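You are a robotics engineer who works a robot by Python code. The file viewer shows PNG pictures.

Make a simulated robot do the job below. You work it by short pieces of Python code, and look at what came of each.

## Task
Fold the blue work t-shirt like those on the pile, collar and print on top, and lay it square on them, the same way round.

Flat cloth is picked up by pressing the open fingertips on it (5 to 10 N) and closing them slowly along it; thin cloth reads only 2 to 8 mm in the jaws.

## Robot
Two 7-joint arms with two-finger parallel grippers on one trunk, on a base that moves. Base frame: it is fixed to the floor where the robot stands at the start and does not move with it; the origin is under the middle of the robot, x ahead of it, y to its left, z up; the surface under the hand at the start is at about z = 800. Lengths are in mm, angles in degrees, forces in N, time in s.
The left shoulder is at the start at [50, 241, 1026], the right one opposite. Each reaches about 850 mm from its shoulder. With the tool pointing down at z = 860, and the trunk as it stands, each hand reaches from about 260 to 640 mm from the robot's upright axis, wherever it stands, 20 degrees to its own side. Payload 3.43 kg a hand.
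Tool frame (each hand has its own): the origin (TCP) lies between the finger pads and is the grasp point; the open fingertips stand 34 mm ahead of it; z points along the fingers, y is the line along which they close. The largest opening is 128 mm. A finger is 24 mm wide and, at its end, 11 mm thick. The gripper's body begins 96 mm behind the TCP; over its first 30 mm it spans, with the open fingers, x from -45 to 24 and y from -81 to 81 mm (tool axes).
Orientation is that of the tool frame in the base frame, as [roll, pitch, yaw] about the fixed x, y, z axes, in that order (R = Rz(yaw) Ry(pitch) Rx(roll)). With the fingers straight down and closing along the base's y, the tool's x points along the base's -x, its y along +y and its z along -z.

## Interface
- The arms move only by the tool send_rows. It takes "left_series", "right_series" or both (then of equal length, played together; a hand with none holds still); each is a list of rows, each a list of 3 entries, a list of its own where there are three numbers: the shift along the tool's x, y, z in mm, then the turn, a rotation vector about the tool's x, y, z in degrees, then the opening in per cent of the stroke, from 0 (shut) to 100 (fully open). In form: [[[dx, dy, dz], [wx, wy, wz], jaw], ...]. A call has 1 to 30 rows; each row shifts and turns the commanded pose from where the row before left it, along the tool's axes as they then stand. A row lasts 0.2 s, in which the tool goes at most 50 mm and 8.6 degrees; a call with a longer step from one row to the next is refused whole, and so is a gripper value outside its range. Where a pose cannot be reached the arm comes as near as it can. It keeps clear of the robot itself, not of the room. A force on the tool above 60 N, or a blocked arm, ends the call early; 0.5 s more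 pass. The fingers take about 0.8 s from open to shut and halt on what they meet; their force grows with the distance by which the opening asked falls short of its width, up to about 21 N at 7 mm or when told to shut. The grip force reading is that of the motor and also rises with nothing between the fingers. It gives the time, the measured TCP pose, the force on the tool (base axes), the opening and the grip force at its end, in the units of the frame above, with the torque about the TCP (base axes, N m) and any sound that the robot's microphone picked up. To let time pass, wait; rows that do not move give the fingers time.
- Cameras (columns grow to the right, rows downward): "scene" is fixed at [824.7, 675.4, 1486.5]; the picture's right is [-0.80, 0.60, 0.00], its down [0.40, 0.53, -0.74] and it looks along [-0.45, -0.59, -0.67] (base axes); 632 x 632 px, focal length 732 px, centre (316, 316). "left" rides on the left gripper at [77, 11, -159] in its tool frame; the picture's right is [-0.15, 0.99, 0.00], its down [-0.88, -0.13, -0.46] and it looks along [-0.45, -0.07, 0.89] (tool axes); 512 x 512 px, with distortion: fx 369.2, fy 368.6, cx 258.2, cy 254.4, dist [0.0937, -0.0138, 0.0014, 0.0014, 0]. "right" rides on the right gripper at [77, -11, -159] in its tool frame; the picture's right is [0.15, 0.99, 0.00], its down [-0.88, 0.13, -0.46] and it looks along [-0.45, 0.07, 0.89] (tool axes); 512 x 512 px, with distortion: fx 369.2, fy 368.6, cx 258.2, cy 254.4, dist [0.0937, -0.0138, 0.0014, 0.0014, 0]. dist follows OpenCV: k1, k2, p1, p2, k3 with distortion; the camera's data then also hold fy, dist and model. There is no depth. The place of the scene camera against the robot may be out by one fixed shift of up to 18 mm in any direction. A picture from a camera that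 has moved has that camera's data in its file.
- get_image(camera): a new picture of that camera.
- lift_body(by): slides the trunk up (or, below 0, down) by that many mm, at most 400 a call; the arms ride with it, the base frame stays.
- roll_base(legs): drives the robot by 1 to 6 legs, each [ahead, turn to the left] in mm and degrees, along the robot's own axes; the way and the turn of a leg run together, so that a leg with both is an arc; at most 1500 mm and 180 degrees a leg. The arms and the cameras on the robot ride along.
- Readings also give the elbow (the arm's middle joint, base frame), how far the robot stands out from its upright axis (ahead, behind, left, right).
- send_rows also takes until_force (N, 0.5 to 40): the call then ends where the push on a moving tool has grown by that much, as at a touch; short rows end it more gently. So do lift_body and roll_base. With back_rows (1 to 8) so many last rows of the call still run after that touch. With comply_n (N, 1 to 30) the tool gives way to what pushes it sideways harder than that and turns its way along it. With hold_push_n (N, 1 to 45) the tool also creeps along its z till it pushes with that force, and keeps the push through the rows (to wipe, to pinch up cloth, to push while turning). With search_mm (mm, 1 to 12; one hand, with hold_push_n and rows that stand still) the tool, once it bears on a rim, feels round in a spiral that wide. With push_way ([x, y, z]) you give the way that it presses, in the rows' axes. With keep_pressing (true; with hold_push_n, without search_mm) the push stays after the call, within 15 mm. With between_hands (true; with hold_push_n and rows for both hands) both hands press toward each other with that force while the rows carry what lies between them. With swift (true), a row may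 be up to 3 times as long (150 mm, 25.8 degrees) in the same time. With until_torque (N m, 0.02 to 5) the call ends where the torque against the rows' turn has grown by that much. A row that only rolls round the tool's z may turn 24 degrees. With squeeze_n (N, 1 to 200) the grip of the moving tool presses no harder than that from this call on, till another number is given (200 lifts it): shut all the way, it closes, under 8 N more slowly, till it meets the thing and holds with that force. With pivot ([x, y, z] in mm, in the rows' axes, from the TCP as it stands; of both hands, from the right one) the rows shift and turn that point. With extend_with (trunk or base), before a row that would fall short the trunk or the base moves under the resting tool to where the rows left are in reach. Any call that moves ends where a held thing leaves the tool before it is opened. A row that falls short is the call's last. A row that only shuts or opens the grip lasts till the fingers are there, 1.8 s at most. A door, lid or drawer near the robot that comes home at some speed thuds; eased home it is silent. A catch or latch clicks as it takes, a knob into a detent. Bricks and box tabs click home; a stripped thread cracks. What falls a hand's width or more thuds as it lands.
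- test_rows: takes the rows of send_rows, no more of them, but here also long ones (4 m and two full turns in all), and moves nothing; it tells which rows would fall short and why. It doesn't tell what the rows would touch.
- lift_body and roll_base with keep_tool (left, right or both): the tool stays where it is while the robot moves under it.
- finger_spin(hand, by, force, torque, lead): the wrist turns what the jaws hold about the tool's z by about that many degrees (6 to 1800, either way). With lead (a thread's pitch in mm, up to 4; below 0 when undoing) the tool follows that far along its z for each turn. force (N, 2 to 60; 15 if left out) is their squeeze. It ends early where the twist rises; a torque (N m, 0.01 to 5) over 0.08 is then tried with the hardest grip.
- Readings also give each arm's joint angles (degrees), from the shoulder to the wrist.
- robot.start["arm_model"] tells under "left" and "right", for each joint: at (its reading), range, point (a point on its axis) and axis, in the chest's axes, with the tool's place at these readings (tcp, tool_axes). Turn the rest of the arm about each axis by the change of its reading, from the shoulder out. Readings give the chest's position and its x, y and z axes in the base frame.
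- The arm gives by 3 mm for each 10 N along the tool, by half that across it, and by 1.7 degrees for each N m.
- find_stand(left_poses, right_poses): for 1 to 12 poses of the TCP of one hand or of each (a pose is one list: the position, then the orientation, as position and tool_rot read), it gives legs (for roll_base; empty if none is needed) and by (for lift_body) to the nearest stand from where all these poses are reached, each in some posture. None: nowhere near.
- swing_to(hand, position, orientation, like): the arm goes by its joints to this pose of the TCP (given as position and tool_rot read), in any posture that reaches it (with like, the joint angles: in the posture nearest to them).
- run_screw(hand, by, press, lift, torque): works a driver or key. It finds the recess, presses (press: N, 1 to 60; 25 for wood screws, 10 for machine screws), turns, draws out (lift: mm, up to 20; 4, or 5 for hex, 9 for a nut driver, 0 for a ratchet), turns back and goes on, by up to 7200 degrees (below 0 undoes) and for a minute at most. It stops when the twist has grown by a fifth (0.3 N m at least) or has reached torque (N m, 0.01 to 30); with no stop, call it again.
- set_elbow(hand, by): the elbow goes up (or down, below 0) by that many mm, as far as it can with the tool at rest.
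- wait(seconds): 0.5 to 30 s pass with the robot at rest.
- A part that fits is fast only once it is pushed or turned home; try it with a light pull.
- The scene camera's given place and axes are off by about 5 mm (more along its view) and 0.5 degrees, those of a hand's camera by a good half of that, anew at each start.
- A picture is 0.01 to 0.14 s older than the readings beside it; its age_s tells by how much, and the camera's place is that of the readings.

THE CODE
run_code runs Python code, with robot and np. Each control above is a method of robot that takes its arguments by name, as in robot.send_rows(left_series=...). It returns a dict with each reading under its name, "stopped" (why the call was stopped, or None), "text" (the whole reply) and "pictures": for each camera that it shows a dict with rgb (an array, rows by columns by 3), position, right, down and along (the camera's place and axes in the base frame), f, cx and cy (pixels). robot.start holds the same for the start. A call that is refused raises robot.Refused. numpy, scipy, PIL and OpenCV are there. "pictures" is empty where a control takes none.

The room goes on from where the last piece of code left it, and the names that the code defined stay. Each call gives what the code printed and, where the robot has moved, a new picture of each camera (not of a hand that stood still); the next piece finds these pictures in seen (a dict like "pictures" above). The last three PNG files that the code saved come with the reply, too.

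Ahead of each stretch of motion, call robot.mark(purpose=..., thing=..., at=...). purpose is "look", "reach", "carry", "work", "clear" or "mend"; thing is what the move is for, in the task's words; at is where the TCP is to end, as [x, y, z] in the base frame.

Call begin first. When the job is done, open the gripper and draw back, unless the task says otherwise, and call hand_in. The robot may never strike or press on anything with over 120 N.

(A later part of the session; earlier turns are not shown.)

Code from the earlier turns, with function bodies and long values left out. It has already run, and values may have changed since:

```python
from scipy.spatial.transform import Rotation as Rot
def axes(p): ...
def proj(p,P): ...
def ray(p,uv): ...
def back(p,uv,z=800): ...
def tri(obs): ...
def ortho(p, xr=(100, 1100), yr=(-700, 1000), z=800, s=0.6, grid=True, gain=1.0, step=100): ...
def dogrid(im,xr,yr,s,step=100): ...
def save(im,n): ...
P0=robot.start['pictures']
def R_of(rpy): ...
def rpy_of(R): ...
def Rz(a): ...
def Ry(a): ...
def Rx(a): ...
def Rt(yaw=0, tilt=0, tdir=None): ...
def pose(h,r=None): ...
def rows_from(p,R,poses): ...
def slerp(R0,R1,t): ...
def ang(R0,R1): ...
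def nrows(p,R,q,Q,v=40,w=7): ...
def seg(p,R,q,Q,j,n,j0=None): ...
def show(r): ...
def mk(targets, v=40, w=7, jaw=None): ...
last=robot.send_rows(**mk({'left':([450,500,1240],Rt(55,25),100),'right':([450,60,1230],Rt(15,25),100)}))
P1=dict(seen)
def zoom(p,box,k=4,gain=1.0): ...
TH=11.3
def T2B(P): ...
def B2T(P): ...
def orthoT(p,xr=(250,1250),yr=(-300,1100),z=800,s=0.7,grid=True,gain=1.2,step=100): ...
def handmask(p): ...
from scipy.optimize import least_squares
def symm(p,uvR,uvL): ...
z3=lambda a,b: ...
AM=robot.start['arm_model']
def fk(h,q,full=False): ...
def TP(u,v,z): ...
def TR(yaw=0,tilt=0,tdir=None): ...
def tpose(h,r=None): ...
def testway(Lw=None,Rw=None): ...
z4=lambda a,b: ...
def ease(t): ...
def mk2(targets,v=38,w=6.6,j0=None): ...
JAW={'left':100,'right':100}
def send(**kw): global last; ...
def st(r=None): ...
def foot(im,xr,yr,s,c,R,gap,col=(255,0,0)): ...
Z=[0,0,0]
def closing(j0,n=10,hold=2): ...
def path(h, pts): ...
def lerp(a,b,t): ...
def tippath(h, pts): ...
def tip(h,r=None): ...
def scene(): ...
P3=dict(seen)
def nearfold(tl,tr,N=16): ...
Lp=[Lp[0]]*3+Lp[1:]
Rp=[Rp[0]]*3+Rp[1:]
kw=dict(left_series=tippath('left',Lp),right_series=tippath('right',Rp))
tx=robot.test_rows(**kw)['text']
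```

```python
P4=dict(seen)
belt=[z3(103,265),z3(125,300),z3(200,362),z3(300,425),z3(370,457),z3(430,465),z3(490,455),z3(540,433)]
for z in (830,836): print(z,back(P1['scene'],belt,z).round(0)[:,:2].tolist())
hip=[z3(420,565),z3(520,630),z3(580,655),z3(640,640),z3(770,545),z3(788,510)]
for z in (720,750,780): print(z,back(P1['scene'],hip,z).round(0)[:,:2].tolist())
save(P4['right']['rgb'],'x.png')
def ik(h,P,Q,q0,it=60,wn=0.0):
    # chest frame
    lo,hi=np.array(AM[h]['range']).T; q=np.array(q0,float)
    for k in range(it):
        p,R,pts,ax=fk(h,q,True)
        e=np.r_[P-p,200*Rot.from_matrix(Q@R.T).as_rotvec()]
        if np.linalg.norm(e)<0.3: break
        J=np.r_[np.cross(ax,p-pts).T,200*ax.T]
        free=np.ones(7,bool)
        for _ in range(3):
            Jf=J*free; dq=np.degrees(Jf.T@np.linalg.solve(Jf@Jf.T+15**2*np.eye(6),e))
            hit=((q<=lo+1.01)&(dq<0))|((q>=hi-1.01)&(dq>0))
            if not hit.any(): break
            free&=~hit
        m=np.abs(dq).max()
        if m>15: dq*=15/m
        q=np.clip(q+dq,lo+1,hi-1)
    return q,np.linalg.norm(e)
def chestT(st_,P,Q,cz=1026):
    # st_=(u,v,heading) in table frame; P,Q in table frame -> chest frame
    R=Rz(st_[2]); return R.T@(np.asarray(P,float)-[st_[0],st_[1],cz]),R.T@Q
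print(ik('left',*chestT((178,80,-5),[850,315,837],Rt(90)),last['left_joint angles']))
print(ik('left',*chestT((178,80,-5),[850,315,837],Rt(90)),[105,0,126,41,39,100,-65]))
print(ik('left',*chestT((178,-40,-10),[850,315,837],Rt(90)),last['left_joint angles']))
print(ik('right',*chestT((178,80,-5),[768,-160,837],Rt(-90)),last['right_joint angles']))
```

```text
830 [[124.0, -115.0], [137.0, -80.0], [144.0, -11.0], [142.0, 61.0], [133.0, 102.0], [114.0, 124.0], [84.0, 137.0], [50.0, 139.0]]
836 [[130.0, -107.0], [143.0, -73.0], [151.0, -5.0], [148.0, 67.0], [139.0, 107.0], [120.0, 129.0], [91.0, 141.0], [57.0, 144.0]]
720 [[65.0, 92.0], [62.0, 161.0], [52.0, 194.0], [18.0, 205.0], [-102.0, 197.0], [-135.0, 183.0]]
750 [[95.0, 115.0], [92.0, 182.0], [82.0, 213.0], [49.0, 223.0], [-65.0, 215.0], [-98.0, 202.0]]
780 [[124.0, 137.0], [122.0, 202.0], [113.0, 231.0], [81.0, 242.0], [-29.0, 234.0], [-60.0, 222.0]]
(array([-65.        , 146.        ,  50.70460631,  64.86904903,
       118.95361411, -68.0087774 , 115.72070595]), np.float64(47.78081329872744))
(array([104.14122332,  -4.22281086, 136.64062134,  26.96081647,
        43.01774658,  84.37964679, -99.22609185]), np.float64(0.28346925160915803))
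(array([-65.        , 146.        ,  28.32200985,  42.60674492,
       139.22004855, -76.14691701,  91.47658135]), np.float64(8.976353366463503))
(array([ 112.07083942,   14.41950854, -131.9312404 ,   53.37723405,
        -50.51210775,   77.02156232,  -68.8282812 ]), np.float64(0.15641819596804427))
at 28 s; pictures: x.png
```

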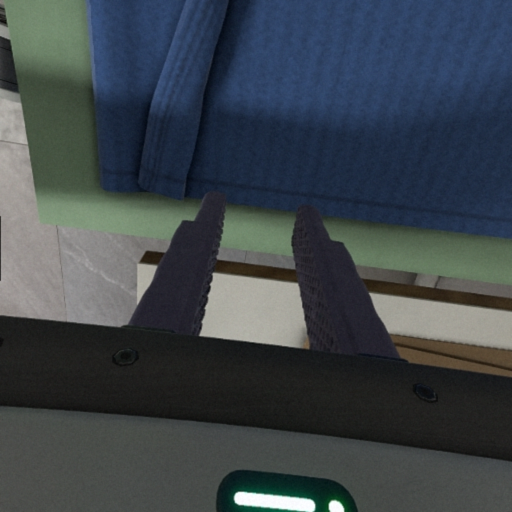

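```python
_A={h:(np.array([np.array(a)/np.linalg.norm(a) for a in AM[h]['axis']]),np.array(AM[h]['point']),np.array(AM[h]['at']),np.array(AM[h]['tcp']),Rot.from_matrix(np.array(AM[h]['tool_axes']).T).as_matrix()) for h in AM}
def fk(h,q,full=False):
    A,Pn,at,tc,ta=_A[h]; R=np.eye(3); t=np.zeros(3); pts=np.zeros((7,3));axs=np.zeros((7,3))
    Ris=Rot.from_rotvec(A*np.radians(np.asarray(q)-at)[:,None]).as_matrix()
    for i in range(7):
        pts[i]=R@Pn[i]+t; axs[i]=R@A[i]
        t=t+R@(Pn[i]-Ris[i]@Pn[i]); R=R@Ris[i]
    P=R@tc+t; Q=R@ta
    return (P,Q,pts,axs) if full else (P,Q)
def ikn(h,P,Q,q0,it=12):
    lo,hi=np.array(AM[h]['range']).T; q=np.array(q0,float); mid=(lo+hi)/2; hw=(hi-lo)/2
    for k in range(it):
        p,R,pts,ax=fk(h,q,True)
        e=np.r_[P-p,200*Rot.from_matrix(Q@R.T).as_rotvec()]
        J=np.r_[np.cross(ax,p-pts).T,200*ax.T]
        n=np.linalg.svd(J)[2][-1]
        g=-((q-mid)/hw)**5*6
        q=q+np.clip(n@g,-1.5,1.5)*n if k<3 else q
        q,err=ik(h,P,Q,q,3)
        if k>=3 and err<0.5: break
    return q,err
def simulate(h,q,keys,verbose=True):
    # keys: (name, stand, tip pos, Rtable, chest z); follows in chest frame
    P,Q=fk(h,q); worst=0
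    for name,s_,tp,R,cz in keys:
        P1_,Q1=chestT(s_,np.asarray(tp,float)-34*R[:,2],R,cz)
        n=nrows(P,Q,P1_,Q1,50,10); w=0
        for p,r,_ in seg(P,Q,P1_,Q1,0,n):
            q,e=ikn(h,p,r,q); w=max(w,e)
        P,Q=P1_,Q1; worst=max(worst,w)
        if verbose:
            el=Rz(s_[2])@fk(h,q,True)[2][3]+[s_[0],s_[1],cz]
            print(f'  {name:10s} err {w:5.0f}',q.round(0).astype(int).tolist(),'elbow',el.round(0).astype(int).tolist())
    return worst,q
S1=(175,30,-5); S2=(165,500,10)
def keysL(y0,y1):
    return [('sleeve',S1,(850,315,803),Rt(y0),1026),('top',S1,(686,315,940),Rt(y0,22,0),1026),('end',S1,(547,315,820),Rt(y0,45,0),1026),
     ('hem',S1,(645,-160,803),Rt(y1),1026),('up',S1,(645,-130,1130),Rt(y1),1026),('over',S1,(645,220,820),Rt(y1),1026),('edge',S1,(645,-80,810),Rt(y1),1026),
     ('lift',S1,(620,0,1170),Rt(y1,25,0),1026),('turn',S1,(620,130,1200),Rt(y1+90,50,0),1026),('far',S2,(985,843,1180),Rt(y1+90,85,0),1026),('mid',S2,(800,843,1000),Rt(y1+90,65,0),1026),('down',S2,(635,843,855),Rt(y1+90,45,0),1026)]
def keysR(y1):
    return [('hemfar',S1,(768,-160,803),Rt(-90),1026),('end',S1,(630,-160,820),Rt(-90,45,0),1026),
     ('hem',S1,(445,-160,803),Rt(y1),1026),('up',S1,(445,-130,1130),Rt(y1),1026),('over',S1,(445,220,820),Rt(y1,15,90),1026),('edge',S1,(445,-80,810),Rt(y1),1026),
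     ('lift',S1,(460,-100,1170),Rt(y1,25,0),1026),('turn',S1,(620,-70,1200),Rt(y1+90,50,0),1026),('far',S2,(985,645,1180),Rt(y1+90,85,30),1026),('mid',S2,(800,645,1000),Rt(y1+90,65,20),1026),('down',S2,(635,645,855),Rt(y1+90,45,10),1026)]
for y1 in (0,180):
    print('right',y1); simulate('right',last['right_joint angles'],keysR(y1))
for nm,q0,y0 in (('A',[104,-4,136,27,43,84,-99],90),('A',[104,-4,136,27,43,84,81],-90),('B',[104,-4,136,27,-137,-84,81],90),('C',[60,10,-140,27,140,-84,81],90)):
    for y1 in (0,180):
        print('left',nm,y0,y1); simulate('left',q0,keysL(y0,y1))
```

```text
83, 95, -20] elbow [358, -344, 1263]
  far        err     0 [108, 7, -90, 45, -125, 28, -16] elbow [549, 303, 1124]
  mid        err     0 [111, 15, -98, 96, -135, 69, 16] elbow [548, 262, 1133]
  down       err     0 [110, 1, -102, 108, -118, 87, 31] elbow [542, 338, 1128]
left A 90 0
  sleeve     err     0 [101, 2, 133, 20, 46, 87, -102] elbow [553, 266, 1074]
  top        err     0 [159, -22, 145, 111, 50, 51, -137] elbow [356, 149, 1292]
  end        err    90 [164, -22, 146, 143, 77, 37, -171] elbow [332, 152, 1302]
  hem        err   193 [93, -22, 146, 3, 63, 99, -152] elbow [528, 135, 1026]
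  up         err   139 [131, -22, 146, 3, 70, 114, -140] elbow [468, 140, 1203]
  over       err   143 [94, -3, 146, 3, 33, 114, -171] elbow [555, 233, 1033]
  edge       err   137 [98, -22, 146, 3, 39, 114, -148] elbow [527, 135, 1048]
  lift       err   144 [141, -22, 146, 3, 51, 114, -151] elbow [432, 143, 1242]
  turn       err   149 [147, -18, 146, 3, 32, 114, -71] elbow [415, 165, 1266]
  far        err   135 [109, -1, 99, 3, 108, 31, -116] elbow [459, 812, 1126]
  mid        err   145 [110, 5, 95, 3, 103, 80, -113] elbow [448, 844, 1131]
  down       err   214 [100, 10, 95, 3, 101, 104, -117] elbow [453, 869, 1076]
left A 90 180
  sleeve     err     0 [101, 2, 133, 20, 46, 87, -102] elbow [553, 266, 1074]
  top        err     0 [159, -22, 145, 111, 50, 51, -137] elbow [356, 149, 1292]
  end        err    90 [164, -22, 146, 143, 77, 37, -171] elbow [332, 152, 1302]
  hem        err   306 [93, -22, 146, 3, 63, 99, 28] elbow [528, 135, 1026]
  up         err   139 [131, -22, 146, 3, 70, 114, 40] elbow [468, 140, 1203]
  over       err   143 [94, -2, 146, 3, 34, 114, 6] elbow [555, 237, 1033]
  edge       err   137 [98, -22, 146, 3, 39, 114, 32] elbow [527, 135, 1048]
  lift       err   144 [141, -22, 146, 3, 51, 114, 29] elbow [432, 143, 1242]
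  turn       err   149 [147, -18, 146, 3, 32, 114, 109] elbow [415, 166, 1266]
  far        err   135 [109, -1, 99, 3, 108, 31, 64] elbow [459, 812, 1126]
  mid        err   145 [110, 5, 96, 3, 103, 80, 67] elbow [448, 844, 1131]
  down       err   214 [100, 10, 95, 3, 101, 104, 63] elbow [453, 869, 1076]
left A -90 0
  sleeve     err     0 [101, 2, 133, 20, 46, 87, 78] elbow [553, 266, 1073]
  top        err     0 [158, -23, 144, 111, 51, 51, 42] elbow [357, 145, 1290]
  end        err    78 [151, -11, 136, 143, 98, 50, -29] elbow [401, 206, 1288]
  hem        err   305 [91, -22, 146, 3, 64, 94, 171] elbow [527, 135, 1014]
  up         err   193 [136, -22, 146, 19, 66, 113, 171] elbow [450, 142, 1224]
  over       err   160 [136, -22, 146, 96, 49, 70, 144] elbow [451, 142, 1223]
  edge       err   163 [100, -22, 146, 20, 60, 100, 171] elbow [526, 135, 1061]
  lift       err   170 [153, -22, 146, 33, 52, 114, 171] elbow [382, 148, 1279]
  turn       err   203 [169, -22, 132, 117, 93, 88, 171] elbow [306, 158, 1311]
  far        err   176 [126, -14, 146, 50, 132, 25, 171] elbow [434, 724, 1193]
  mid        err    23 [142, -22, 146, 101, 121, 50, 166] elbow [379, 675, 1247]
  down       err    28 [144, -22, 146, 129, 115, 57, 151] elbow [374, 674, 1251]
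left A -90 180
  sleeve     err     0 [101, 2, 133, 20, 46, 87, 78] elbow [553, 266, 1073]
  top        err     0 [158, -23, 144, 111, 51, 51, 42] elbow [357, 145, 1290]
  end        err    78 [151, -11, 136, 143, 98, 50, -29] elbow [401, 206, 1288]
  hem        err   190 [93, -22, 146, 3, 63, 99, 28] elbow [528, 135, 1026]
  up         err   139 [131, -22, 146, 3, 70, 114, 40] elbow [468, 140, 1203]
  over       err   143 [94, -2, 146, 3, 34, 114, 6] elbow [555, 237, 1033]
  edge       err   137 [98, -22, 146, 3, 39, 114, 32] elbow [527, 135, 1048]
  lift       err   144 [141, -22, 146, 3, 51, 114, 29] elbow [432, 143, 1242]
  turn       err   149 [147, -18, 146, 3, 32, 114, 109] elbow [415, 166, 1266]
  far        err   109 [124, -15, 139, 44, 117, 26, 12] elbow [439, 727, 1184]
  mid        err    23 [142, -22, 146, 101, 121, 50, -14] elbow [379, 675, 1246]
  down       err    28 [144, -22, 146, 129, 115, 57, -29] elbow [374, 674, 1251]
left B 90 0
  sleeve     err     0 [101, 2, 133, 20, -134, -87, 78] elbow [553, 266, 1073]
  top        err     0 [158, -23, 144, 111, -129, -52, 42] elbow [358, 145, 1289]
  end        err    78 [147, -15, 133, 143, -81, -56, -28] elbow [416, 183, 1272]
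  hem        err   190 [93, -22, 146, 3, -117, -99, 28] elbow [528, 135, 1026]
  up         err   139 [131, -22, 146, 3, -110, -114, 40] elbow [468, 140, 1203]
  over       err   143 [94, -2, 146, 3, -146, -114, 6] elbow [555, 237, 1033]
  edge       err   133 [98, -22, 146, 3, -141, -114, 32] elbow [527, 135, 1048]
  lift       err   144 [141, -22, 146, 3, -130, -114, 29] elbow [432, 143, 1242]
  turn       err   149 [147, -18, 146, 3, -148, -114, 109] elbow [415, 165, 1266]
  far        err   135 [109, -1, 88, 3, -61, -31, 64] elbow [458, 812, 1128]
  mid        err   145 [110, 5, 78, 3, -59, -80, 67] elbow [447, 843, 1135]
  down       err   214 [99, 10, 68, 3, -53, -105, 64] elbow [453, 868, 1081]
left B 90 180
  sleeve     err     0 [101, 2, 133, 20, -134, -87, 78] elbow [553, 266, 1073]
  top        err     0 [158, -23, 144, 111, -129, -52, 42] elbow [358, 145, 1289]
  end        err    78 [147, -15, 133, 143, -81, -56, -28] elbow [416, 183, 1272]
  hem        err   306 [91, -22, 146, 3, -116, -94, 171] elbow [527, 135, 1014]
  up         err   193 [136, -22, 146, 19, -114, -113, 171] elbow [450, 142, 1224]
  over       err   160 [136, -22, 146, 96, -131, -70, 144] elbow [451, 142, 1223]
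  edge       err   163 [100, -22, 146, 20, -120, -100, 171] elbow [526, 135, 1061]
  lift       err   170 [153, -22, 146, 33, -128, -114, 171] elbow [382, 148, 1279]
  turn       err   203 [169, -22, 132, 117, -87, -88, 171] elbow [306, 158, 1311]
  far        err   175 [126, -14, 146, 50, -48, -25, 171] elbow [434, 725, 1193]
  mid        err    23 [142, -22, 146, 101, -59, -50, 166] elbow [380, 675, 1246]
  down       err    28 [144, -22, 146, 129, -65, -57, 151] elbow [374, 674, 1251]
left C 90 0
  sleeve     err     0 [97, 19, -107, 20, 106, -92, 95] elbow [550, 322, 1059]
  top        err     0 [123, 66, -98, 111, 94, -92, 139] elbow [393, 529, 1102]
  end        err    78 [97, 104, -90, 143, 79, -66, 133] elbow [219, 575, 1020]
  hem        err    68 [94, -22, -85, 41, 90, -95, 68] elbow [513, 109, 1047]
  up         err    47 [133, -22, -90, 18, 120, -111, 53] elbow [440, 114, 1215]
  over       err    20 [111, 48, -105, 104, 103, -88, 59] elbow [472, 466, 1098]
  edge       err     0 [102, -3, -97, 67, 104, -88, 74] elbow [544, 203, 1088]
  lift       err     0 [141, 5, -86, 64, 111, -109, 68] elbow [438, 255, 1270]
  turn       err     0 [152, 34, -89, 104, 100, -99, 164] elbow [385, 409, 1264]
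  far        err     0 [105, 22, -83, 44, 60, -27, 119] elbow [435, 891, 1106]
  mid        err     0 [93, 55, -78, 105, 50, -56, 140] elbow [322, 1018, 1041]
  down       err     0 [82, 73, -76, 131, 57, -67, 144] elbow [230, 1051, 1015]
left C 90 180
  sleeve     err     0 [97, 19, -107, 20, 106, -92, 95] elbow [550, 322, 1059]
  top        err     0 [123, 66, -98, 111, 94, -92, 139] elbow [393, 529, 1102]
  end        err    78 [97, 104, -90, 143, 79, -66, 133] elbow [219, 575, 1020]
  hem        err   205 [51, -22, -14, 72, 13, -114, 171] elbow [468, 125, 861]
  up         err   205 [132, -22, -146, 3, 163, -114, 171] elbow [457, 120, 1202]
  over       err   173 [94, 3, -146, 3, 149, -114, 171] elbow [556, 243, 1033]
  edge       err   181 [97, -22, -146, 3, 161, -114, 171] elbow [517, 115, 1043]
  lift       err   180 [141, -22, -146, 3, 154, -114, 171] elbow [424, 123, 1236]
  turn       err   404 [142, 11, -146, 3, 163, -114, 171] elbow [451, 298, 1257]
  far        err   385 [99, 1, -64, 3, 163, -9, 171] elbow [475, 788, 1084]
  mid        err   224 [88, 24, -78, 3, 163, -73, 171] elbow [439, 905, 1021]
  down       err   276 [79, 35, -110, 3, 163, -101, 171] elbow [398, 952, 967]
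at 28 s; pictures: none, as the robot has not moved
```

```python
def ikb(h,s_,tp,R,q0,cz=1026,marg=2):
    P,Q=chestT(s_,np.asarray(tp,float)-34*R[:,2],R,cz)
    lo,hi=np.array(AM[h]['range']).T; lo=lo+marg; hi=hi-marg
    def f(q):
        p,r=fk(h,q); return np.r_[P-p,200*Rot.from_matrix(Q@r.T).as_rotvec(),0.002*(q-q0)]
    r=least_squares(f,np.clip(q0,lo+.1,hi-.1),bounds=(lo,hi),max_nfev=60)
    return r.x,np.linalg.norm(r.fun[:6])
qC=np.array([100,5,-100,50,100,-90,80.]); qR=np.array([115,10,-120,70,-50,75,-100.])
for u0,hd in ((175,-5),(172,-12),(165,-20),(110,-20),(110,-30)):
    for v0 in (-60,0,60,120):
        s_=(u0,v0,hd)
        a=ikb('left',s_,(850,315,803),Rt(90),qC); b=ikb('left',s_,(645,-160,803),Rt(0),qC); c=ikb('right',s_,(768,-160,803),Rt(-90),qR); d=ikb('right',s_,(445,-160,803),Rt(0),qR)
        print(s_,'sleeve',round(a[1]),a[0][[1,3]].round(0),'hemL',round(b[1]),b[0][[1,3]].round(0),'farhem',round(c[1]),c[0][3].round(0),'hemR',round(d[1]),d[0][[3,6]].round(0))
```

```text
(175, -60, -5) sleeve 7 [22.  8.] hemL 0 [-1. 70.] farhem 0 42.0 hemR 0 [132. -90.]
(175, 0, -5) sleeve 0 [17. 10.] hemL 0 [-14.  53.] farhem 0 49.0 hemR 0 [137. -97.]
(175, 60, -5) sleeve 0 [18. 22.] hemL 19 [-21.  44.] farhem 0 52.0 hemR 0 [ 140. -107.]
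(175, 120, -5) sleeve 0 [11. 21.] hemL 55 [-21.  48.] farhem 0 51.0 hemR 0 [ 140. -118.]
(172, -60, -12) sleeve 0 [41. 30.] hemL 0 [ 9. 78.] farhem 4 10.0 hemR 0 [126. -96.]
(172, 0, -12) sleeve 0 [40. 39.] hemL 0 [-3. 64.] farhem 0 24.0 hemR 0 [ 131. -103.]
(172, 60, -12) sleeve 0 [36. 43.] hemL 0 [-17.  42.] farhem 0 30.0 hemR 0 [ 133. -112.]
(172, 120, -12) sleeve 0 [30. 43.] hemL 28 [-21.  39.] farhem 0 30.0 hemR 0 [ 133. -123.]
(165, -60, -20) sleeve 0 [57. 43.] hemL 0 [21. 87.] farhem 33 22.0 hemR 0 [ 118. -103.]
(165, 0, -20) sleeve 0 [55. 51.] hemL 0 [10. 74.] farhem 23 13.0 hemR 0 [ 122. -109.]
(165, 60, -20) sleeve 0 [51. 55.] hemL 0 [-3. 57.] farhem 19 8.0 hemR 0 [ 124. -118.]
(165, 120, -20) sleeve 0 [45. 56.] hemL 1 [-21.  27.] farhem 19 8.0 hemR 0 [ 124. -128.]
(110, -60, -20) sleeve 15 [39.  8.] hemL 0 [19. 74.] farhem 66 20.0 hemR 0 [ 106. -111.]
(110, 0, -20) sleeve 7 [33.  8.] hemL 0 [ 6. 59.] farhem 58 11.0 hemR 0 [ 110. -117.]
(110, 60, -20) sleeve 2 [28.  8.] hemL 0 [-9. 36.] farhem 55 8.0 hemR 0 [ 112. -125.]
(110, 120, -20) sleeve 1 [22.  8.] hemL 19 [-21.  18.] farhem 55 8.0 hemR 0 [ 112. -133.]
(110, -60, -30) sleeve 0 [57. 18.] hemL 0 [35. 87.] farhem 102 34.0 hemR 0 [  97. -115.]
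(110, 0, -30) sleeve 0 [60. 36.] hemL 0 [24. 75.] farhem 90 26.0 hemR 0 [ 100. -123.]
(110, 60, -30) sleeve 0 [58. 43.] hemL 0 [11. 59.] farhem 84 18.0 hemR 0 [ 102. -129.]
(110, 120, -30) sleeve 0 [53. 45.] hemL 0 [-5. 33.] farhem 83 10.0 hemR 0 [ 101. -138.]
at 28 s; pictures: none, as the robot has not moved
```

```python
print('leg foot',B2T(back(P0['right'],[[225,96],[233,96],[234,103]],0)).round(0).tolist())
print('leg up',[B2T(back(P0['right'],[[198,125],[213,126]],z)).round(0).tolist() for z in (200,300,400)])
for z in (300,350,400,450):
    print(z,'P0 left knee',back(P0['right'],[[328,15],[372,23]],z).round(0)[:,:2].tolist(),'P3 right knee',back(P3['right'],[[155,66],[143,131]],z).round(0)[:,:2].tolist())
save(zoom(P3['right'],(0,0,260,200),4,1.3),'a.png')
```

```text
leg foot [[371.0, -210.0, 0.0], [372.0, -184.0, 0.0], [393.0, -183.0, 0.0]]
leg up [[[427.0, -275.0, 200.0], [432.0, -234.0, 200.0]], [[414.0, -259.0, 300.0], [418.0, -221.0, 300.0]], [[401.0, -243.0, 400.0], [404.0, -209.0, 400.0]]]
300 P0 left knee [[186.0, 99.0], [188.0, 200.0]] P3 right knee [[185.0, -80.0], [185.0, -190.0]]
350 P0 left knee [[192.0, 92.0], [193.0, 188.0]] P3 right knee [[197.0, -75.0], [197.0, -178.0]]
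400 P0 left knee [[197.0, 85.0], [199.0, 176.0]] P3 right knee [[209.0, -71.0], [209.0, -165.0]]
450 P0 left knee [[203.0, 78.0], [204.0, 164.0]] P3 right knee [[220.0, -66.0], [221.0, -153.0]]
at 28 s; pictures: a.png
```

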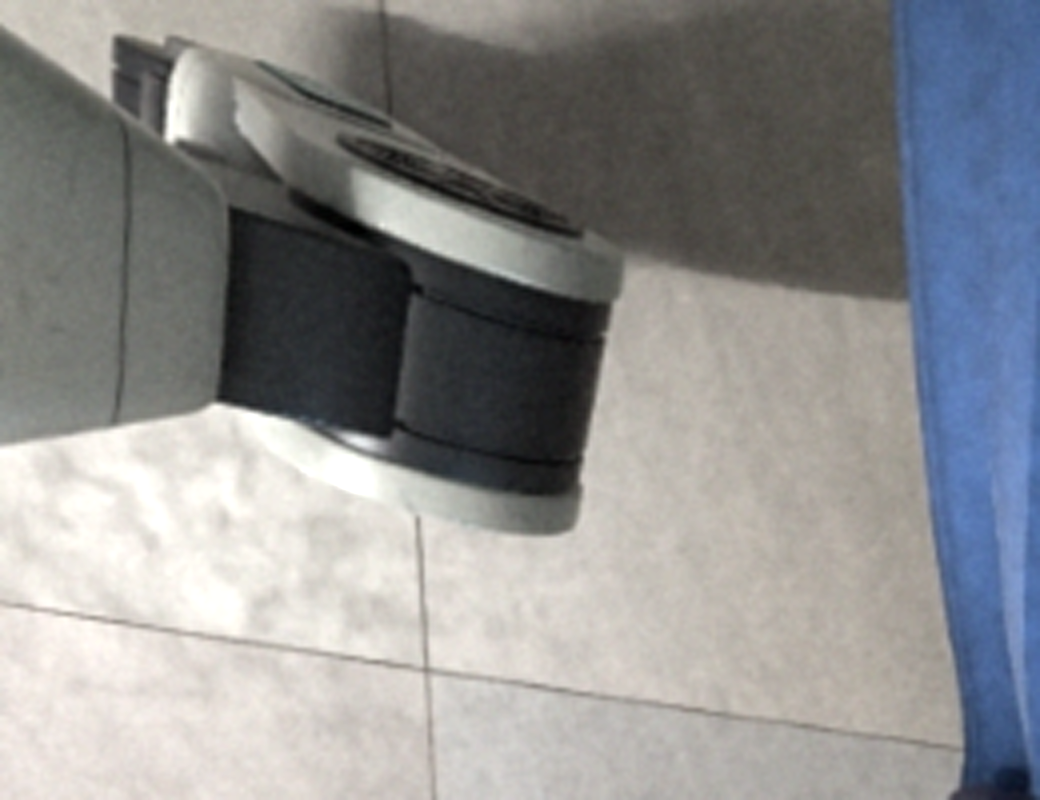

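```python
q0=np.array(last['left_joint angles'])
for tgt in ((520,440,990),(450,470,990),(350,500,1000)):
  for seed in ([110,30,-110,70,110,-92,110],[90,60,-80,80,100,-92,110],[60,70,-60,90,100,-92,110]):
    R=Rt(99); q1,e=ikb('left',(0,0,0),np.array(tgt)-[0,0,34],R,np.array(seed,float))
    Ps=np.array([fk('left',q0+(q1-q0)*t)[0]+[0,0,1026] for t in np.linspace(0,1,21)])
    ln=Ps[0]+(Ps[-1]-Ps[0])*np.linspace(0,1,21)[:,None]
    print(tgt,q1.round(0),round(e),'dev',np.linalg.norm(Ps-ln,axis=1).max().round(0),'zmin',Ps[:,2].min().round(0),'mid',Ps[10].round(0))
print(last['left_position'],last['left_tool_rot'])
```

```text
(520, 440, 990) [ 124.   49. -112.   60.  106. -105.  108.] 0 dev 350.0 zmin 801.0 mid [314. 659. 839.]
(520, 440, 990) [ 113.   51.  -89.   60.   93. -113.  109.] 0 dev 347.0 zmin 821.0 mid [307. 671. 865.]
(520, 440, 990) [ 113.   51.  -89.   60.   93. -113.  109.] 0 dev 347.0 zmin 821.0 mid [307. 671. 865.]
(450, 470, 990) [ 130.   64. -110.   77.  103. -110.  111.] 0 dev 312.0 zmin 852.0 mid [294. 656. 892.]
(450, 470, 990) [ 123.   65. -100.   77.   99. -113.  112.] 0 dev 308.0 zmin 861.0 mid [293. 658. 903.]
(450, 470, 990) [ 123.   65. -100.   77.   99. -113.  112.] 0 dev 308.0 zmin 861.0 mid [293. 658. 903.]
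(350, 500, 1000) [ 168.   75. -143.   92.  107. -113.  111.] 7 dev 304.0 zmin 868.0 mid [258. 640. 901.]
(350, 500, 1000) [ 168.   75. -143.   92.  107. -113.  111.] 7 dev 304.0 zmin 868.0 mid [258. 640. 901.]
(350, 500, 1000) [   2.  111.   17.   93.  113. -107.  108.] 0 dev 44.0 zmin 934.0 mid [437. 504. 997.]
[554.0, 449.9, 934.2] [179.4, 0.2, -78.6]
at 28 s; pictures: none, as the robot has not moved
```

```python
def standT(r=None):
    x,y,hd=(r or last)['robot x, y, heading']; p=B2T([x,y,0]); return (p[0],p[1],hd-TH)
def emu(s_,tp,R):
    s0=standT(); Rr=Rz(s0[2]-s_[2])
    P=Rr@(np.asarray(tp,float)-34*R[:,2]-[s_[0],s_[1],0])+[s0[0],s0[1],0]
    return T2B(P),Rz(TH)@Rr@R
def emutest(s_,Lk=None,Rk=None):
    f=lambda K:[(*emu(k[2] if len(k)>2 else s_,k[0],k[1]),30) for k in K] if K else None
    return testway(f(Lk),f(Rk))
for s_ in ((171,-37,-11.3),(171,-20,-12),(172,-33,-9)):
    Lk=[((850,315,850),Rt(90)),((850,315,803),Rt(90)),((790,315,900),Rt(90,5,0)),((686,315,940),Rt(90,8,0)),((590,315,900),Rt(90,12,0)),((547,315,820),Rt(90,12,0)),((520,300,880),Rt(90,5,0)),((560,100,900),Rt(45)),((645,-160,860),Rt(0)),((645,-160,803),Rt(0))]
    Rk=[((768,-160,850),Rt(-90)),((768,-160,803),Rt(-90)),((740,-160,850),Rt(-90,10,0)),((686,-160,865),Rt(-90,20,0)),((650,-160,850),Rt(-90,30,0)),((630,-160,820),Rt(-90,40,0)),((590,-160,860),Rt(-90,25,0)),((480,-160,880),Rt(-45)),((445,-160,860),Rt(0)),((445,-160,803),Rt(0))]
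    print(s_,emutest(s_,Lk,Rk))
```

```text
(171, -37, -11.3) left hand would fall short: row 2, 9, 10 (row 2: joint 1, 2 at its end (1 is at the shoulder); short by 12.0 mm and 0.0 degrees; the last pose is in reach with the trunk moved by 150.0 mm; with extend_with the robot looks for a place from which the rows are in reach)
(171, -20, -12) left hand would fall short: row 9, 10 (row 9: joint 1, 2 at its end (1 is at the shoulder); short by 178.0 mm and 28.0 degrees; the last pose is in reach with the trunk moved by 200.0 mm; with extend_with the robot looks for a place from which the rows are in reach)
(172, -33, -9) left hand would fall short: row 1, 2, 9, 10 (row 1: joint 1, 2 at its end (1 is at the shoulder); short by 17.0 mm and 1.0 degrees; the last pose is in reach with the trunk moved by 200.0 mm; with extend_with the robot looks for a place from which the rows are in reach)
at 28 s; pictures: scene
```

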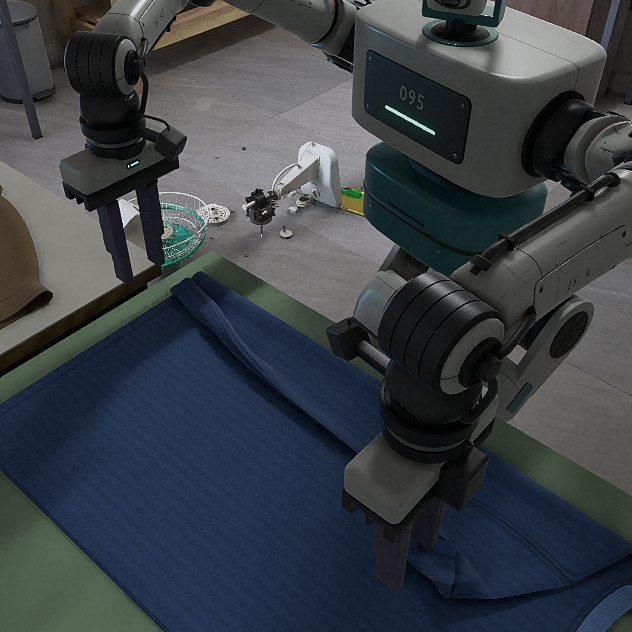

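```python
S1=(172,-30,-9)
qa,e=ikb('left',S1,(631,333,900),Rt(90),np.array([-20,120,20,100,110,-90,115.])); print(qa.round(0),e)
for seed in ([100,25,-105,45,105,-92,100],[80,25,-80,45,85,-92,100],[60,35,-60,45,70,-92,100]):
  for tg in ((830,315,900),(760,320,900),(700,330,900)):
    q1,e=ikb('left',S1,tg,Rt(90),np.array(seed,float))
    Ps=np.array([fk('left',qa+(q1-qa)*t)[0]+[0,0,1026] for t in np.linspace(0,1,21)])
    ln=Ps[0]+(Ps[-1]-Ps[0])*np.linspace(0,1,21)[:,None]
    print(tg,q1.round(0),round(e),'dev',np.linalg.norm(Ps-ln,axis=1).max().round(0),'zmin',Ps[:,2].min().round(0),'mid',Ps[10].round(0))
```

```text
[-16. 117.  23. 101. 116. -90. 119.] 8.869896246784623e-06
(830, 315, 900) [ 109.   34. -107.   30.  103. -101.   94.] 0 dev 192.0 zmin 757.0 mid [424. 511. 773.]
(760, 320, 900) [ 115.   53. -105.   65.  101. -101.  111.] 0 dev 133.0 zmin 826.0 mid [400. 496. 836.]
(700, 330, 900) [ 117.   65. -102.   84.  100. -105.  118.] 0 dev 110.0 zmin 859.0 mid [374. 493. 867.]
(830, 315, 900) [ 101.   34.  -76.   30.   77. -108.   94.] 0 dev 191.0 zmin 787.0 mid [429. 561. 806.]
(760, 320, 900) [  98.   53.  -74.   65.   85. -112.  111.] 0 dev 140.0 zmin 846.0 mid [394. 529. 858.]
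(700, 330, 900) [  99.   65.  -76.   84.   92. -113.  119.] 0 dev 113.0 zmin 872.0 mid [369. 510. 882.]
(830, 315, 900) [  97.   33.  -62.   30.   64. -111.   93.] 0 dev 196.0 zmin 799.0 mid [431. 583. 821.]
(760, 320, 900) [  96.   53.  -72.   65.   84. -113.  111.] 0 dev 141.0 zmin 847.0 mid [394. 532. 860.]
(700, 330, 900) [  98.   65.  -75.   84.   91. -113.  119.] 0 dev 113.0 zmin 873.0 mid [369. 511. 882.]
at 28 s; pictures: none, as the robot has not moved
```

```python
robot.mark(purpose="reach",thing="the blue work t-shirt (far sleeve and hem)",at=TP(855,315,837).tolist())
last=robot.roll_base(legs=[[178,2.3]],keep_tool='left'); st(); print(standT())
print(last['text'][-600:])
```

```text
t 34.6 stopped stopped in leg 1: the robot was blocked (the scanner: something stands in the base's way); the commanded pose is now the measured one base [139.8, 4.2, 1.4] chest z 1026.4
  left [632.9 332.2 933.8] z [-0.01  0.   -1.  ] y [-1.    0.    0.01] F [ 0.4  1.3 -0.2] gap 38.5 gf 0.0 q [-23.4, 122.7, 24.5, 92.7, 119.9, -86.8, 114.7] elb [ 356.  443. 1179.]
  right [ 673.1 -168.9  933.6] z [ 0. -0. -1.] y [1.   0.03 0.  ] F [-0.4  0.1 -0.2] gap 38.8 gf 0.0 q [122.8, 3.1, -124.9, 57.8, -45.4, 84.4, -59.6] elb [ 412. -317. 1185.]
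(np.float64(137.91290307063508), np.float64(-23.274689399208203), -9.9)
_force: [-0.4, 0.0, -0.2]
right_moment: [-0.04, 0.14, -0.03]
right_finger_gap: 38.8
right_grasp_force: 0.0
right_joint angles: [122.8, 3.1, -124.9, 57.8, -45.4, 84.4, -59.6]
right_elbow: [466.0, -230.0, 1185.0]
trunk travel left (down, up): [-198.0, 203.0]
robot x, y, heading: [139.8, 4.2, 1.4]
stands out: [620.0, 280.0, 570.0, 320.0]
chest position: [141.1, 2.1, 1026.4]
chest axes: [[0.9995, 0.0309, 0.0], [-0.0309, 0.9995, 0.0], [0.0, 0.0, 1.0]]
stops so far: 1
stopped in leg 1: the robot was blocked (the scanner: something stands in the base's way); the commanded pose is now the measured one
at 35 s; pictures: scene, right
```

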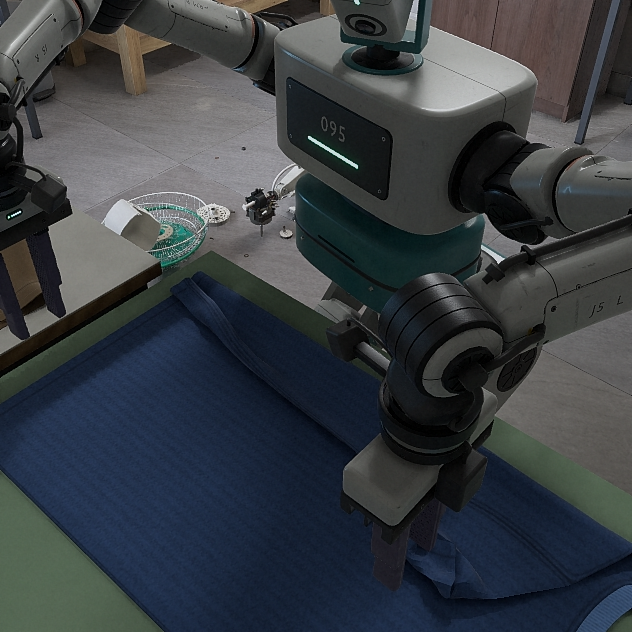

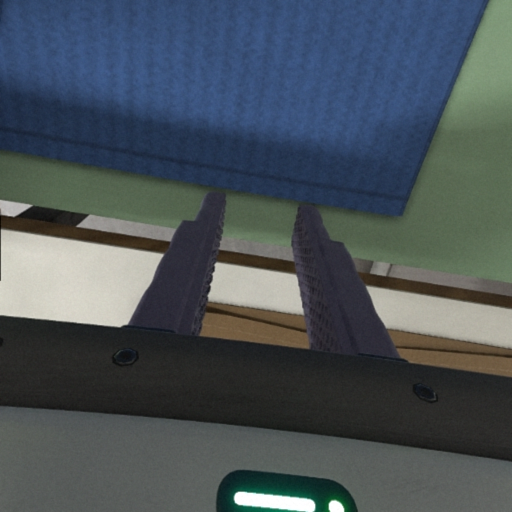

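```python
P5=dict(seen)
print(B2T(back(P5['right'],[[402,215],[487,0],[0,150]],803)).round(0).tolist())
def chestS(r=None):
    r=r or last; p=B2T(r['chest position']); ax=r['chest axes'][0]
    return (p[0],p[1],np.degrees(np.arctan2(ax[1],ax[0]))-TH)
S1=chestS(); print(S1)
qa=np.array(last['left_joint angles'])
for seed in ([100,45,-100,65,100,-92,30],[80,45,-70,65,85,-92,30]):
  for tg,R in (((800,327,900),Rt(0,22)),((760,327,920),Rt(0,22)),((720,327,920),Rt(20,18,0))):
    q1,e=ikb('left',S1,tg,R,np.array(seed,float))
    Ps=np.array([fk('left',qa+(q1-qa)*t)[0]+[0,0,1026] for t in np.linspace(0,1,21)])
    ln=Ps[0]+(Ps[-1]-Ps[0])*np.linspace(0,1,21)[:,None]
    print(tg,q1.round(0),round(e),'dev',np.linalg.norm(Ps-ln,axis=1).max().round(0),'zmin',Ps[:,2].min().round(0),'mid',Ps[10].round(0))
for t in (14,18,22,26):
    print(t,[ (round(x[1]),x[0].round(0).tolist()) for x in (ikb('left',S1,(893,327,806),Rt(0,t),qC),ikb('right',S1,(779,-150,806),Rt(0,t),qR))])
print(ikb('left',S1,(645,-160,803),Rt(0),qC))
```

```text
[[796.0, -180.0, 803.0], [794.0, -37.0, 803.0], [482.0, -186.0, 803.0]]
(np.float64(138.77621522383637), np.float64(-25.58871016967136), np.float64(-9.529238750894926))
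(800, 327, 900) [108.  61. -94.  77.  87. -84.  25.] 0 dev 170.0 zmin 835.0 mid [412. 559. 853.]
(760, 327, 920) [111.  67. -92.  87.  87. -89.  29.] 0 dev 156.0 zmin 863.0 mid [398. 548. 875.]
(720, 327, 920) [114.  70. -93.  92.  89. -94.  51.] 0 dev 146.0 zmin 873.0 mid [383. 537. 884.]
(800, 327, 900) [ 88.  59. -63.  77.  73. -94.  23.] 0 dev 172.0 zmin 854.0 mid [409. 575. 874.]
(760, 327, 920) [ 91.  65. -64.  87.  78. -97.  28.] 0 dev 155.0 zmin 878.0 mid [397. 558. 891.]
(720, 327, 920) [  90.   68.  -63.   92.   81. -103.   50.] 0 dev 143.0 zmin 888.0 mid [383. 545. 899.]
14 [(1, [94.0, 25.0, -87.0, 8.0, 88.0, -80.0, -8.0]), (0, [106.0, -3.0, -119.0, 44.0, -65.0, 70.0, -147.0])]
18 [(0, [95.0, 38.0, -94.0, 34.0, 92.0, -75.0, 5.0]), (0, [109.0, 0.0, -122.0, 54.0, -66.0, 63.0, -141.0])]
22 [(0, [95.0, 44.0, -94.0, 46.0, 89.0, -70.0, 12.0]), (0, [111.0, 2.0, -124.0, 62.0, -70.0, 57.0, -135.0])]
26 [(0, [96.0, 49.0, -98.0, 54.0, 88.0, -65.0, 17.0]), (0, [113.0, 4.0, -126.0, 68.0, -75.0, 52.0, -129.0])]
(array([ 99.28177252,  -3.68307462, -96.5140964 ,  56.91096185,
       101.63040269, -89.16291009,  69.51754939]), np.float64(1.4230760056366414e-05))
at 35 s; pictures: none, as the robot has not moved
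```

```python
R=TR(0,18); P=TP(765,327,925)-34*R[:,2]
robot.mark(purpose="reach",thing="the blue work t-shirt (far sleeve)",at=(TP(893,327,806)-34*R[:,2]).tolist())
try:
    last=robot.swing_to(hand='left',position=P.tolist(),orientation=rpy_of(R).tolist(),like=[93,64,-68,85,79,-95,28]); st()
except robot.Refused as e: print('refused',e)
```

```text
t 39.1 stopped None base [139.8, 4.2, 1.4] chest z 1026.5
  left [754.3 327.2 957.1] z [ 0.31 -0.   -0.95] y [-0.  1. -0.] F [-1.5  1.3  0.6] gap 38.5 gf 0.0 q [95.5, 61.1, -68.6, 79.3, 79.5, -100.0, 25.1] elb [ 434.  435. 1050.]
  right [ 673.  -168.8  933.5] z [ 0. -0. -1.] y [1.   0.03 0.  ] F [-0.6 -0.3 -0.5] gap 38.8 gf 0.1 q [123.0, 3.0, -125.4, 57.8, -44.9, 84.2, -59.8] elb [ 411. -316. 1186.]
at 39 s; pictures: scene, left
```

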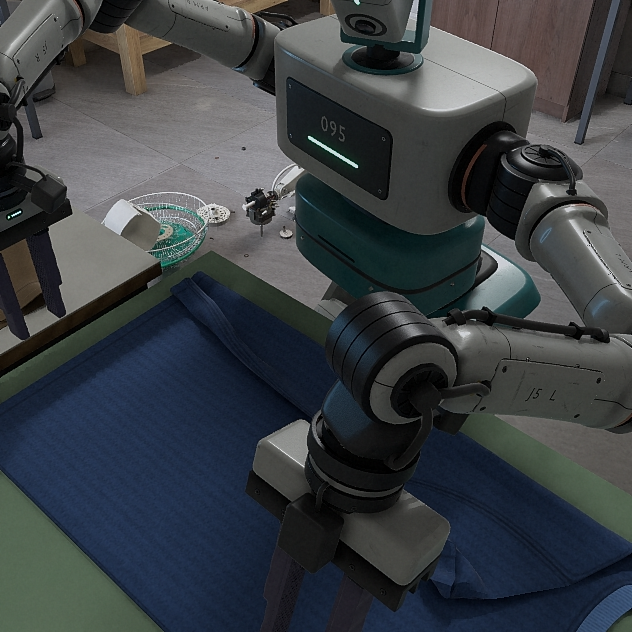

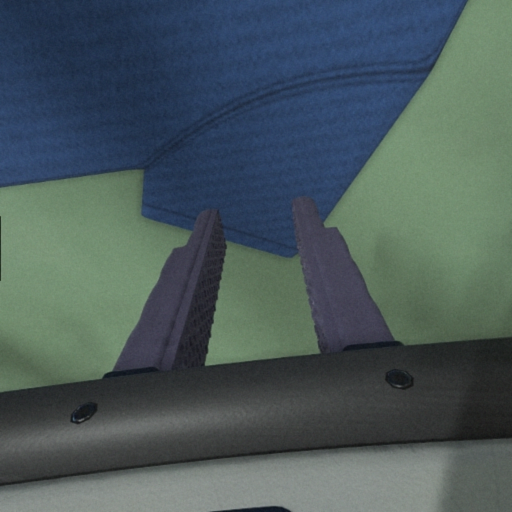

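```python
P6=dict(seen)
print(B2T(back(P6['left'],[[296,256],[142,214],[144,168],[433,67],[0,186],[467,0]],803)).round(0).tolist())
xr,yr=(650,1000),(100,520)
im=orthoT(P6['left'],xr,yr,803,2.0,gain=1.4,step=50)
save(foot(im,xr,yr,2.0,np.array([897,330,0]),Rt(0),42),'a.png')
W=lambda tp,R,j=30:(TP(*tp)-34*R[:,2],R,j)
Lw=[W((897,330,830),TR(0,19)),W((897,330,806),TR(0,19)),W((830,330,940),TR(0,17)),W((686,330,990),TR(0,14)),W((550,330,930),TR(0,10)),W((490,330,820),TR(0,8)),W((470,320,880),TR(0,0)),W((645,-160,880),TR(0)),W((645,-160,803),TR(0))]
Rw=[W((781,-152,830),TR(0,13)),W((781,-152,806),TR(0,13)),W((750,-152,865),TR(0,20)),W((686,-152,885),TR(0,28)),W((630,-152,860),TR(0,36)),W((605,-152,822),TR(0,40)),W((570,-152,880),TR(0,25)),W((445,-160,880),TR(0)),W((445,-160,803),TR(0))]
print(testway(Lw,Rw))
```

```text
[[922.0, 351.0, 803.0], [839.0, 210.0, 803.0], [791.0, 229.0, 803.0], [748.0, 459.0, 803.0], [791.0, 105.0, 803.0], [712.0, 472.0, 803.0]]
every row is in reach
at 39 s; pictures: scene, a.png
```

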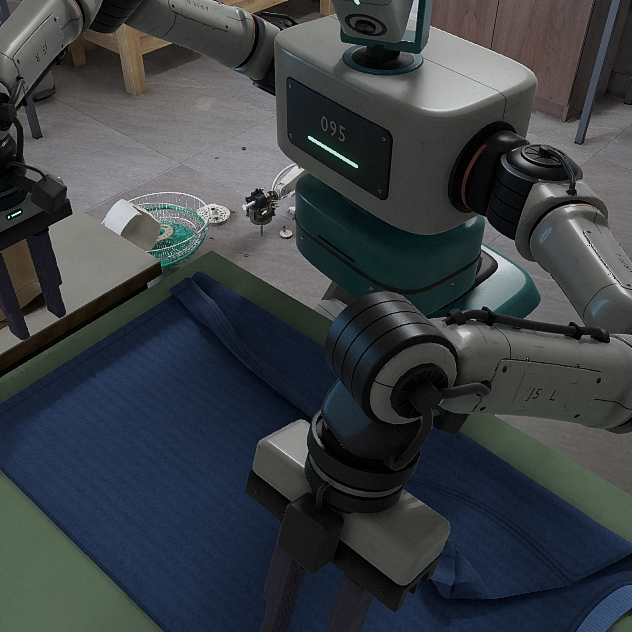

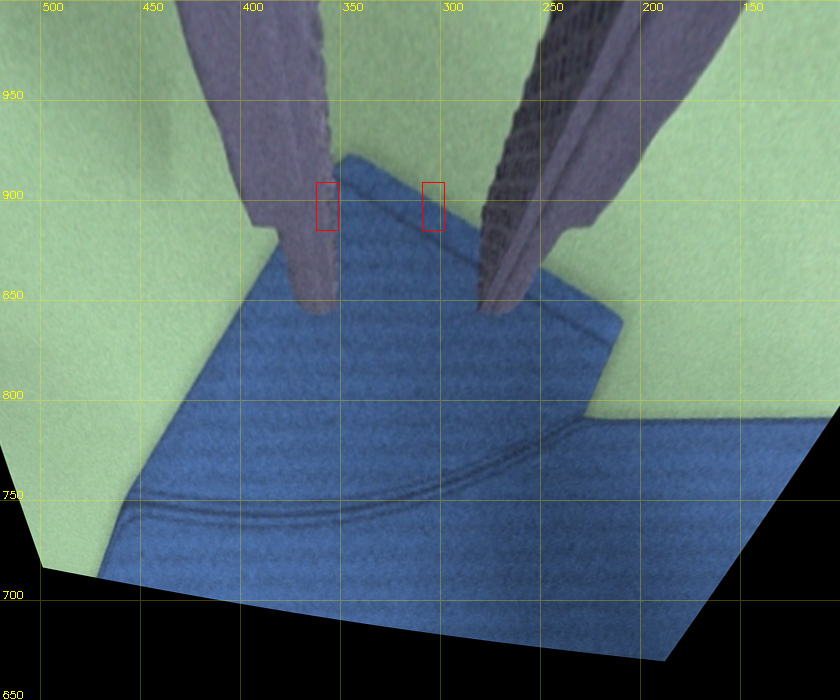

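```python
def flow(h,keys,n,e=True):
    # smooth path through keys [(tip,R,jaw)...] from the present pose, n rows
    from scipy.interpolate import PchipInterpolator
    from scipy.spatial.transform import Slerp
    p,R=pose(h); K=[(tip(h),R,JAW[h])]+[(np.asarray(k[0],float),k[1],k[2]) for k in keys]
    d=[max(np.linalg.norm(b[0]-a[0])/40,ang(a[1],b[1])/7,0.3) if len(k)<4 else k[3] for a,b,k in zip(K,K[1:],keys)]
    s=np.r_[0,np.cumsum(d)]; s/=s[-1]
    f=PchipInterpolator(s,np.array([np.r_[k[0],k[2]] for k in K])); sl=Slerp(s,Rot.from_matrix([k[1] for k in K]))
    pts=[]
    for i in range(1,n+1):
        t=min(1,ease(i/n) if e else i/n); x=f(t); pts.append((x[0],x[1],x[2],sl(t).as_matrix(),float(np.clip(x[3],0,100))))
    return tippath(h,pts)
def chk(kw):
    for k in ('left_series','right_series'):
        if k in kw: print(k,len(kw[k]),'max step',round(max(np.linalg.norm(r[0]) for r in kw[k]),1),round(max(np.linalg.norm(r[1]) for r in kw[k]),1))
    tx=robot.test_rows(**{k:kw[k] for k in ('left_series','right_series') if k in kw})['text']; print(tx); return tx.startswith('every')
kw=dict(left_series=flow('left',[((885,332,850),TR(0,19),33,8),((896,333,812),TR(0,19),33,2)],15),
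        right_series=flow('right',[((775,-148,845),TR(0,13),33,8),((781,-147,811),TR(0,13),33,1.5)],15))
if chk(kw):
    send(**kw)
    send(left_series=[[Z,Z,33]]*8,right_series=[[Z,Z,33]]*8,hold_push_n=7)
    print(tip('left'),tip('right'))
```

```text
Traceback (most recent call last):
  File "code32", line 18, in <module>
    kw=dict(left_series=flow('left',[((885,332,850),TR(0,19),33,8),((896,333,812),TR(0,19),33,2)],15),
                        ~~~~^^^^^^^^^^^^^^^^^^^^^^^^^^^^^^^^^^^^^^^^^^^^^^^^^^^^^^^^^^^^^^^^^^^^^^^^^
  File "code32", line 8, in flow
    s=np.r_[0,np.cumsum(d)]; s/=s[-1]
                             ^^^^^^^^
numpy._core._exceptions._UFuncOutputCastingError: Cannot cast ufunc 'divide' output from dtype('float64') to dtype('int64') with casting rule 'same_kind'
at 39 s; pictures: none, as the robot has not moved
```

```python
def flow(h,keys,n,e=True):
    from scipy.interpolate import PchipInterpolator
    from scipy.spatial.transform import Slerp
    p,R=pose(h); K=[(tip(h),R,JAW[h])]+[(np.asarray(k[0],float),k[1],k[2]) for k in keys]
    d=[max(np.linalg.norm(b[0]-a[0])/40,ang(a[1],b[1])/7,0.3) if len(k)<4 else k[3] for a,b,k in zip(K,K[1:],keys)]
    s=np.r_[0.,np.cumsum(d)]; s=s/s[-1]
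    f=PchipInterpolator(s,np.array([np.r_[k[0],k[2]] for k in K])); sl=Slerp(s,Rot.from_matrix([k[1] for k in K]))
    pts=[]
    for i in range(1,n+1):
        t=min(1,ease(i/n) if e else i/n); x=f(t); pts.append((x[0],x[1],x[2],sl(t).as_matrix(),float(np.clip(x[3],0,100))))
    return tippath(h,pts)
kw=dict(left_series=flow('left',[((885,332,850),TR(0,19),33,8),((896,333,812),TR(0,19),33,2)],16),
        right_series=flow('right',[((775,-148,845),TR(0,13),33,8),((781,-147,811),TR(0,13),33,1.5)],16))
if chk(kw):
    send(**kw)
    send(left_series=[[Z,Z,33]]*8,right_series=[[Z,Z,33]]*8,hold_push_n=7)
    print(tip('left'),tip('right'))
```

```text
left_series 16 max step 14.0 0.1
right_series 16 max step 11.6 8.2
every row is in reach
t 42.8 stopped None base [139.8, 4.2, 1.4] chest z 1026.5
  left [884.3 333.  844.3] z [ 0.33  0.   -0.95] y [0. 1. 0.] F [-1.5  0.5  1.1] gap 41.5 gf 0.0 q [88.0, 37.8, -69.3, 34.0, 71.5, -80.4, 3.8] elb [ 510.  334. 1024.]
  right [ 772.9 -146.8  844.3] z [ 0.22  0.   -0.97] y [-0.  1.  0.] F [-0.4 -0.   0.1] gap 41.8 gf 0.1 q [104.6, -4.5, -117.6, 39.8, -65.1, 72.7, -149.2] elb [ 451. -280. 1095.]
t 44.8 stopped None base [139.8, 4.2, 1.4] chest z 1026.5
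  left [887.2 333.  838.5] z [ 0.33 -0.   -0.95] y [ 0.  1. -0.] F [-2.9 -0.   5. ] gap 41.5 gf 0.1 q [87.7, 36.5, -69.1, 31.2, 71.4, -79.4, 2.5] elb [ 513.  328. 1023.]
  right [ 775.  -146.9  837.8] z [ 0.23  0.   -0.97] y [0. 1. 0.] F [ 0.3 -0.3  7.1] gap 41.8 gf 0.0 q [103.6, -5.0, -117.8, 38.7, -65.4, 72.2, -149.6] elb [ 452. -277. 1090.]
[898.2213667  333.00239327 806.35236843] [ 782.80123209 -146.86773375  804.69836772]
at 45 s; pictures: scene, right, left
```

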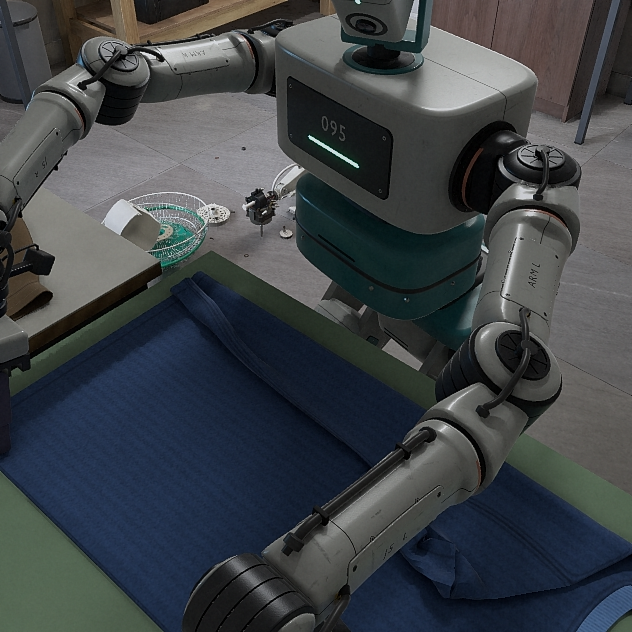

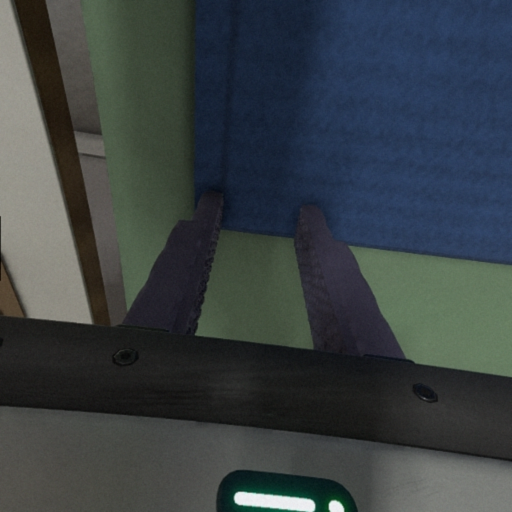

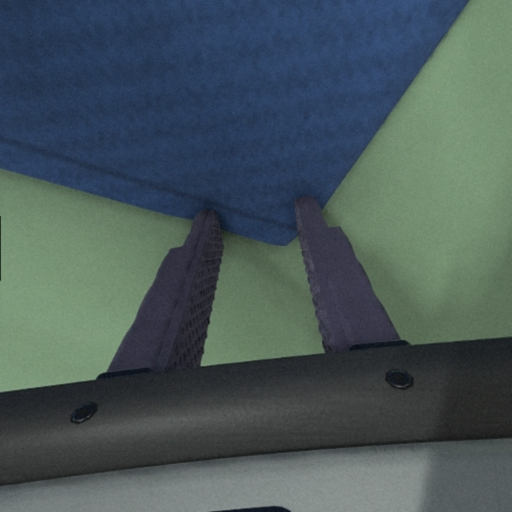

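```python
robot.mark(purpose="work",thing="the blue work t-shirt (pinch the far side)",at=pose('left')[0].tolist())
cl=[[Z,Z,j] for j in (27,21,15,10,0,0)]
send(left_series=cl,right_series=cl,hold_push_n=7)
print(tip('left'),tip('right'))
```

```text
t 52.5 stopped None base [139.8, 4.2, 1.4] chest z 1026.5
  left [888.1 331.9 838.4] z [ 0.33  0.   -0.94] y [0. 1. 0.] F [-1.5 -1.2  7. ] gap 4.4 gf 5.8 q [87.4, 36.6, -68.8, 31.8, 71.0, -79.1, 2.8] elb [ 512.  329. 1022.]
  right [ 775.2 -146.6  837.8] z [ 0.23  0.   -0.97] y [-0.  1.  0.] F [-0.2 -0.1  6.8] gap 4.4 gf 20.3 q [103.6, -5.0, -117.7, 38.9, -65.7, 72.0, -149.4] elb [ 452. -277. 1090.]
[899.34826719 331.98316755 806.33062501] [ 783.07348461 -146.62518227  804.72562014]
at 53 s; pictures: scene, right, left
```

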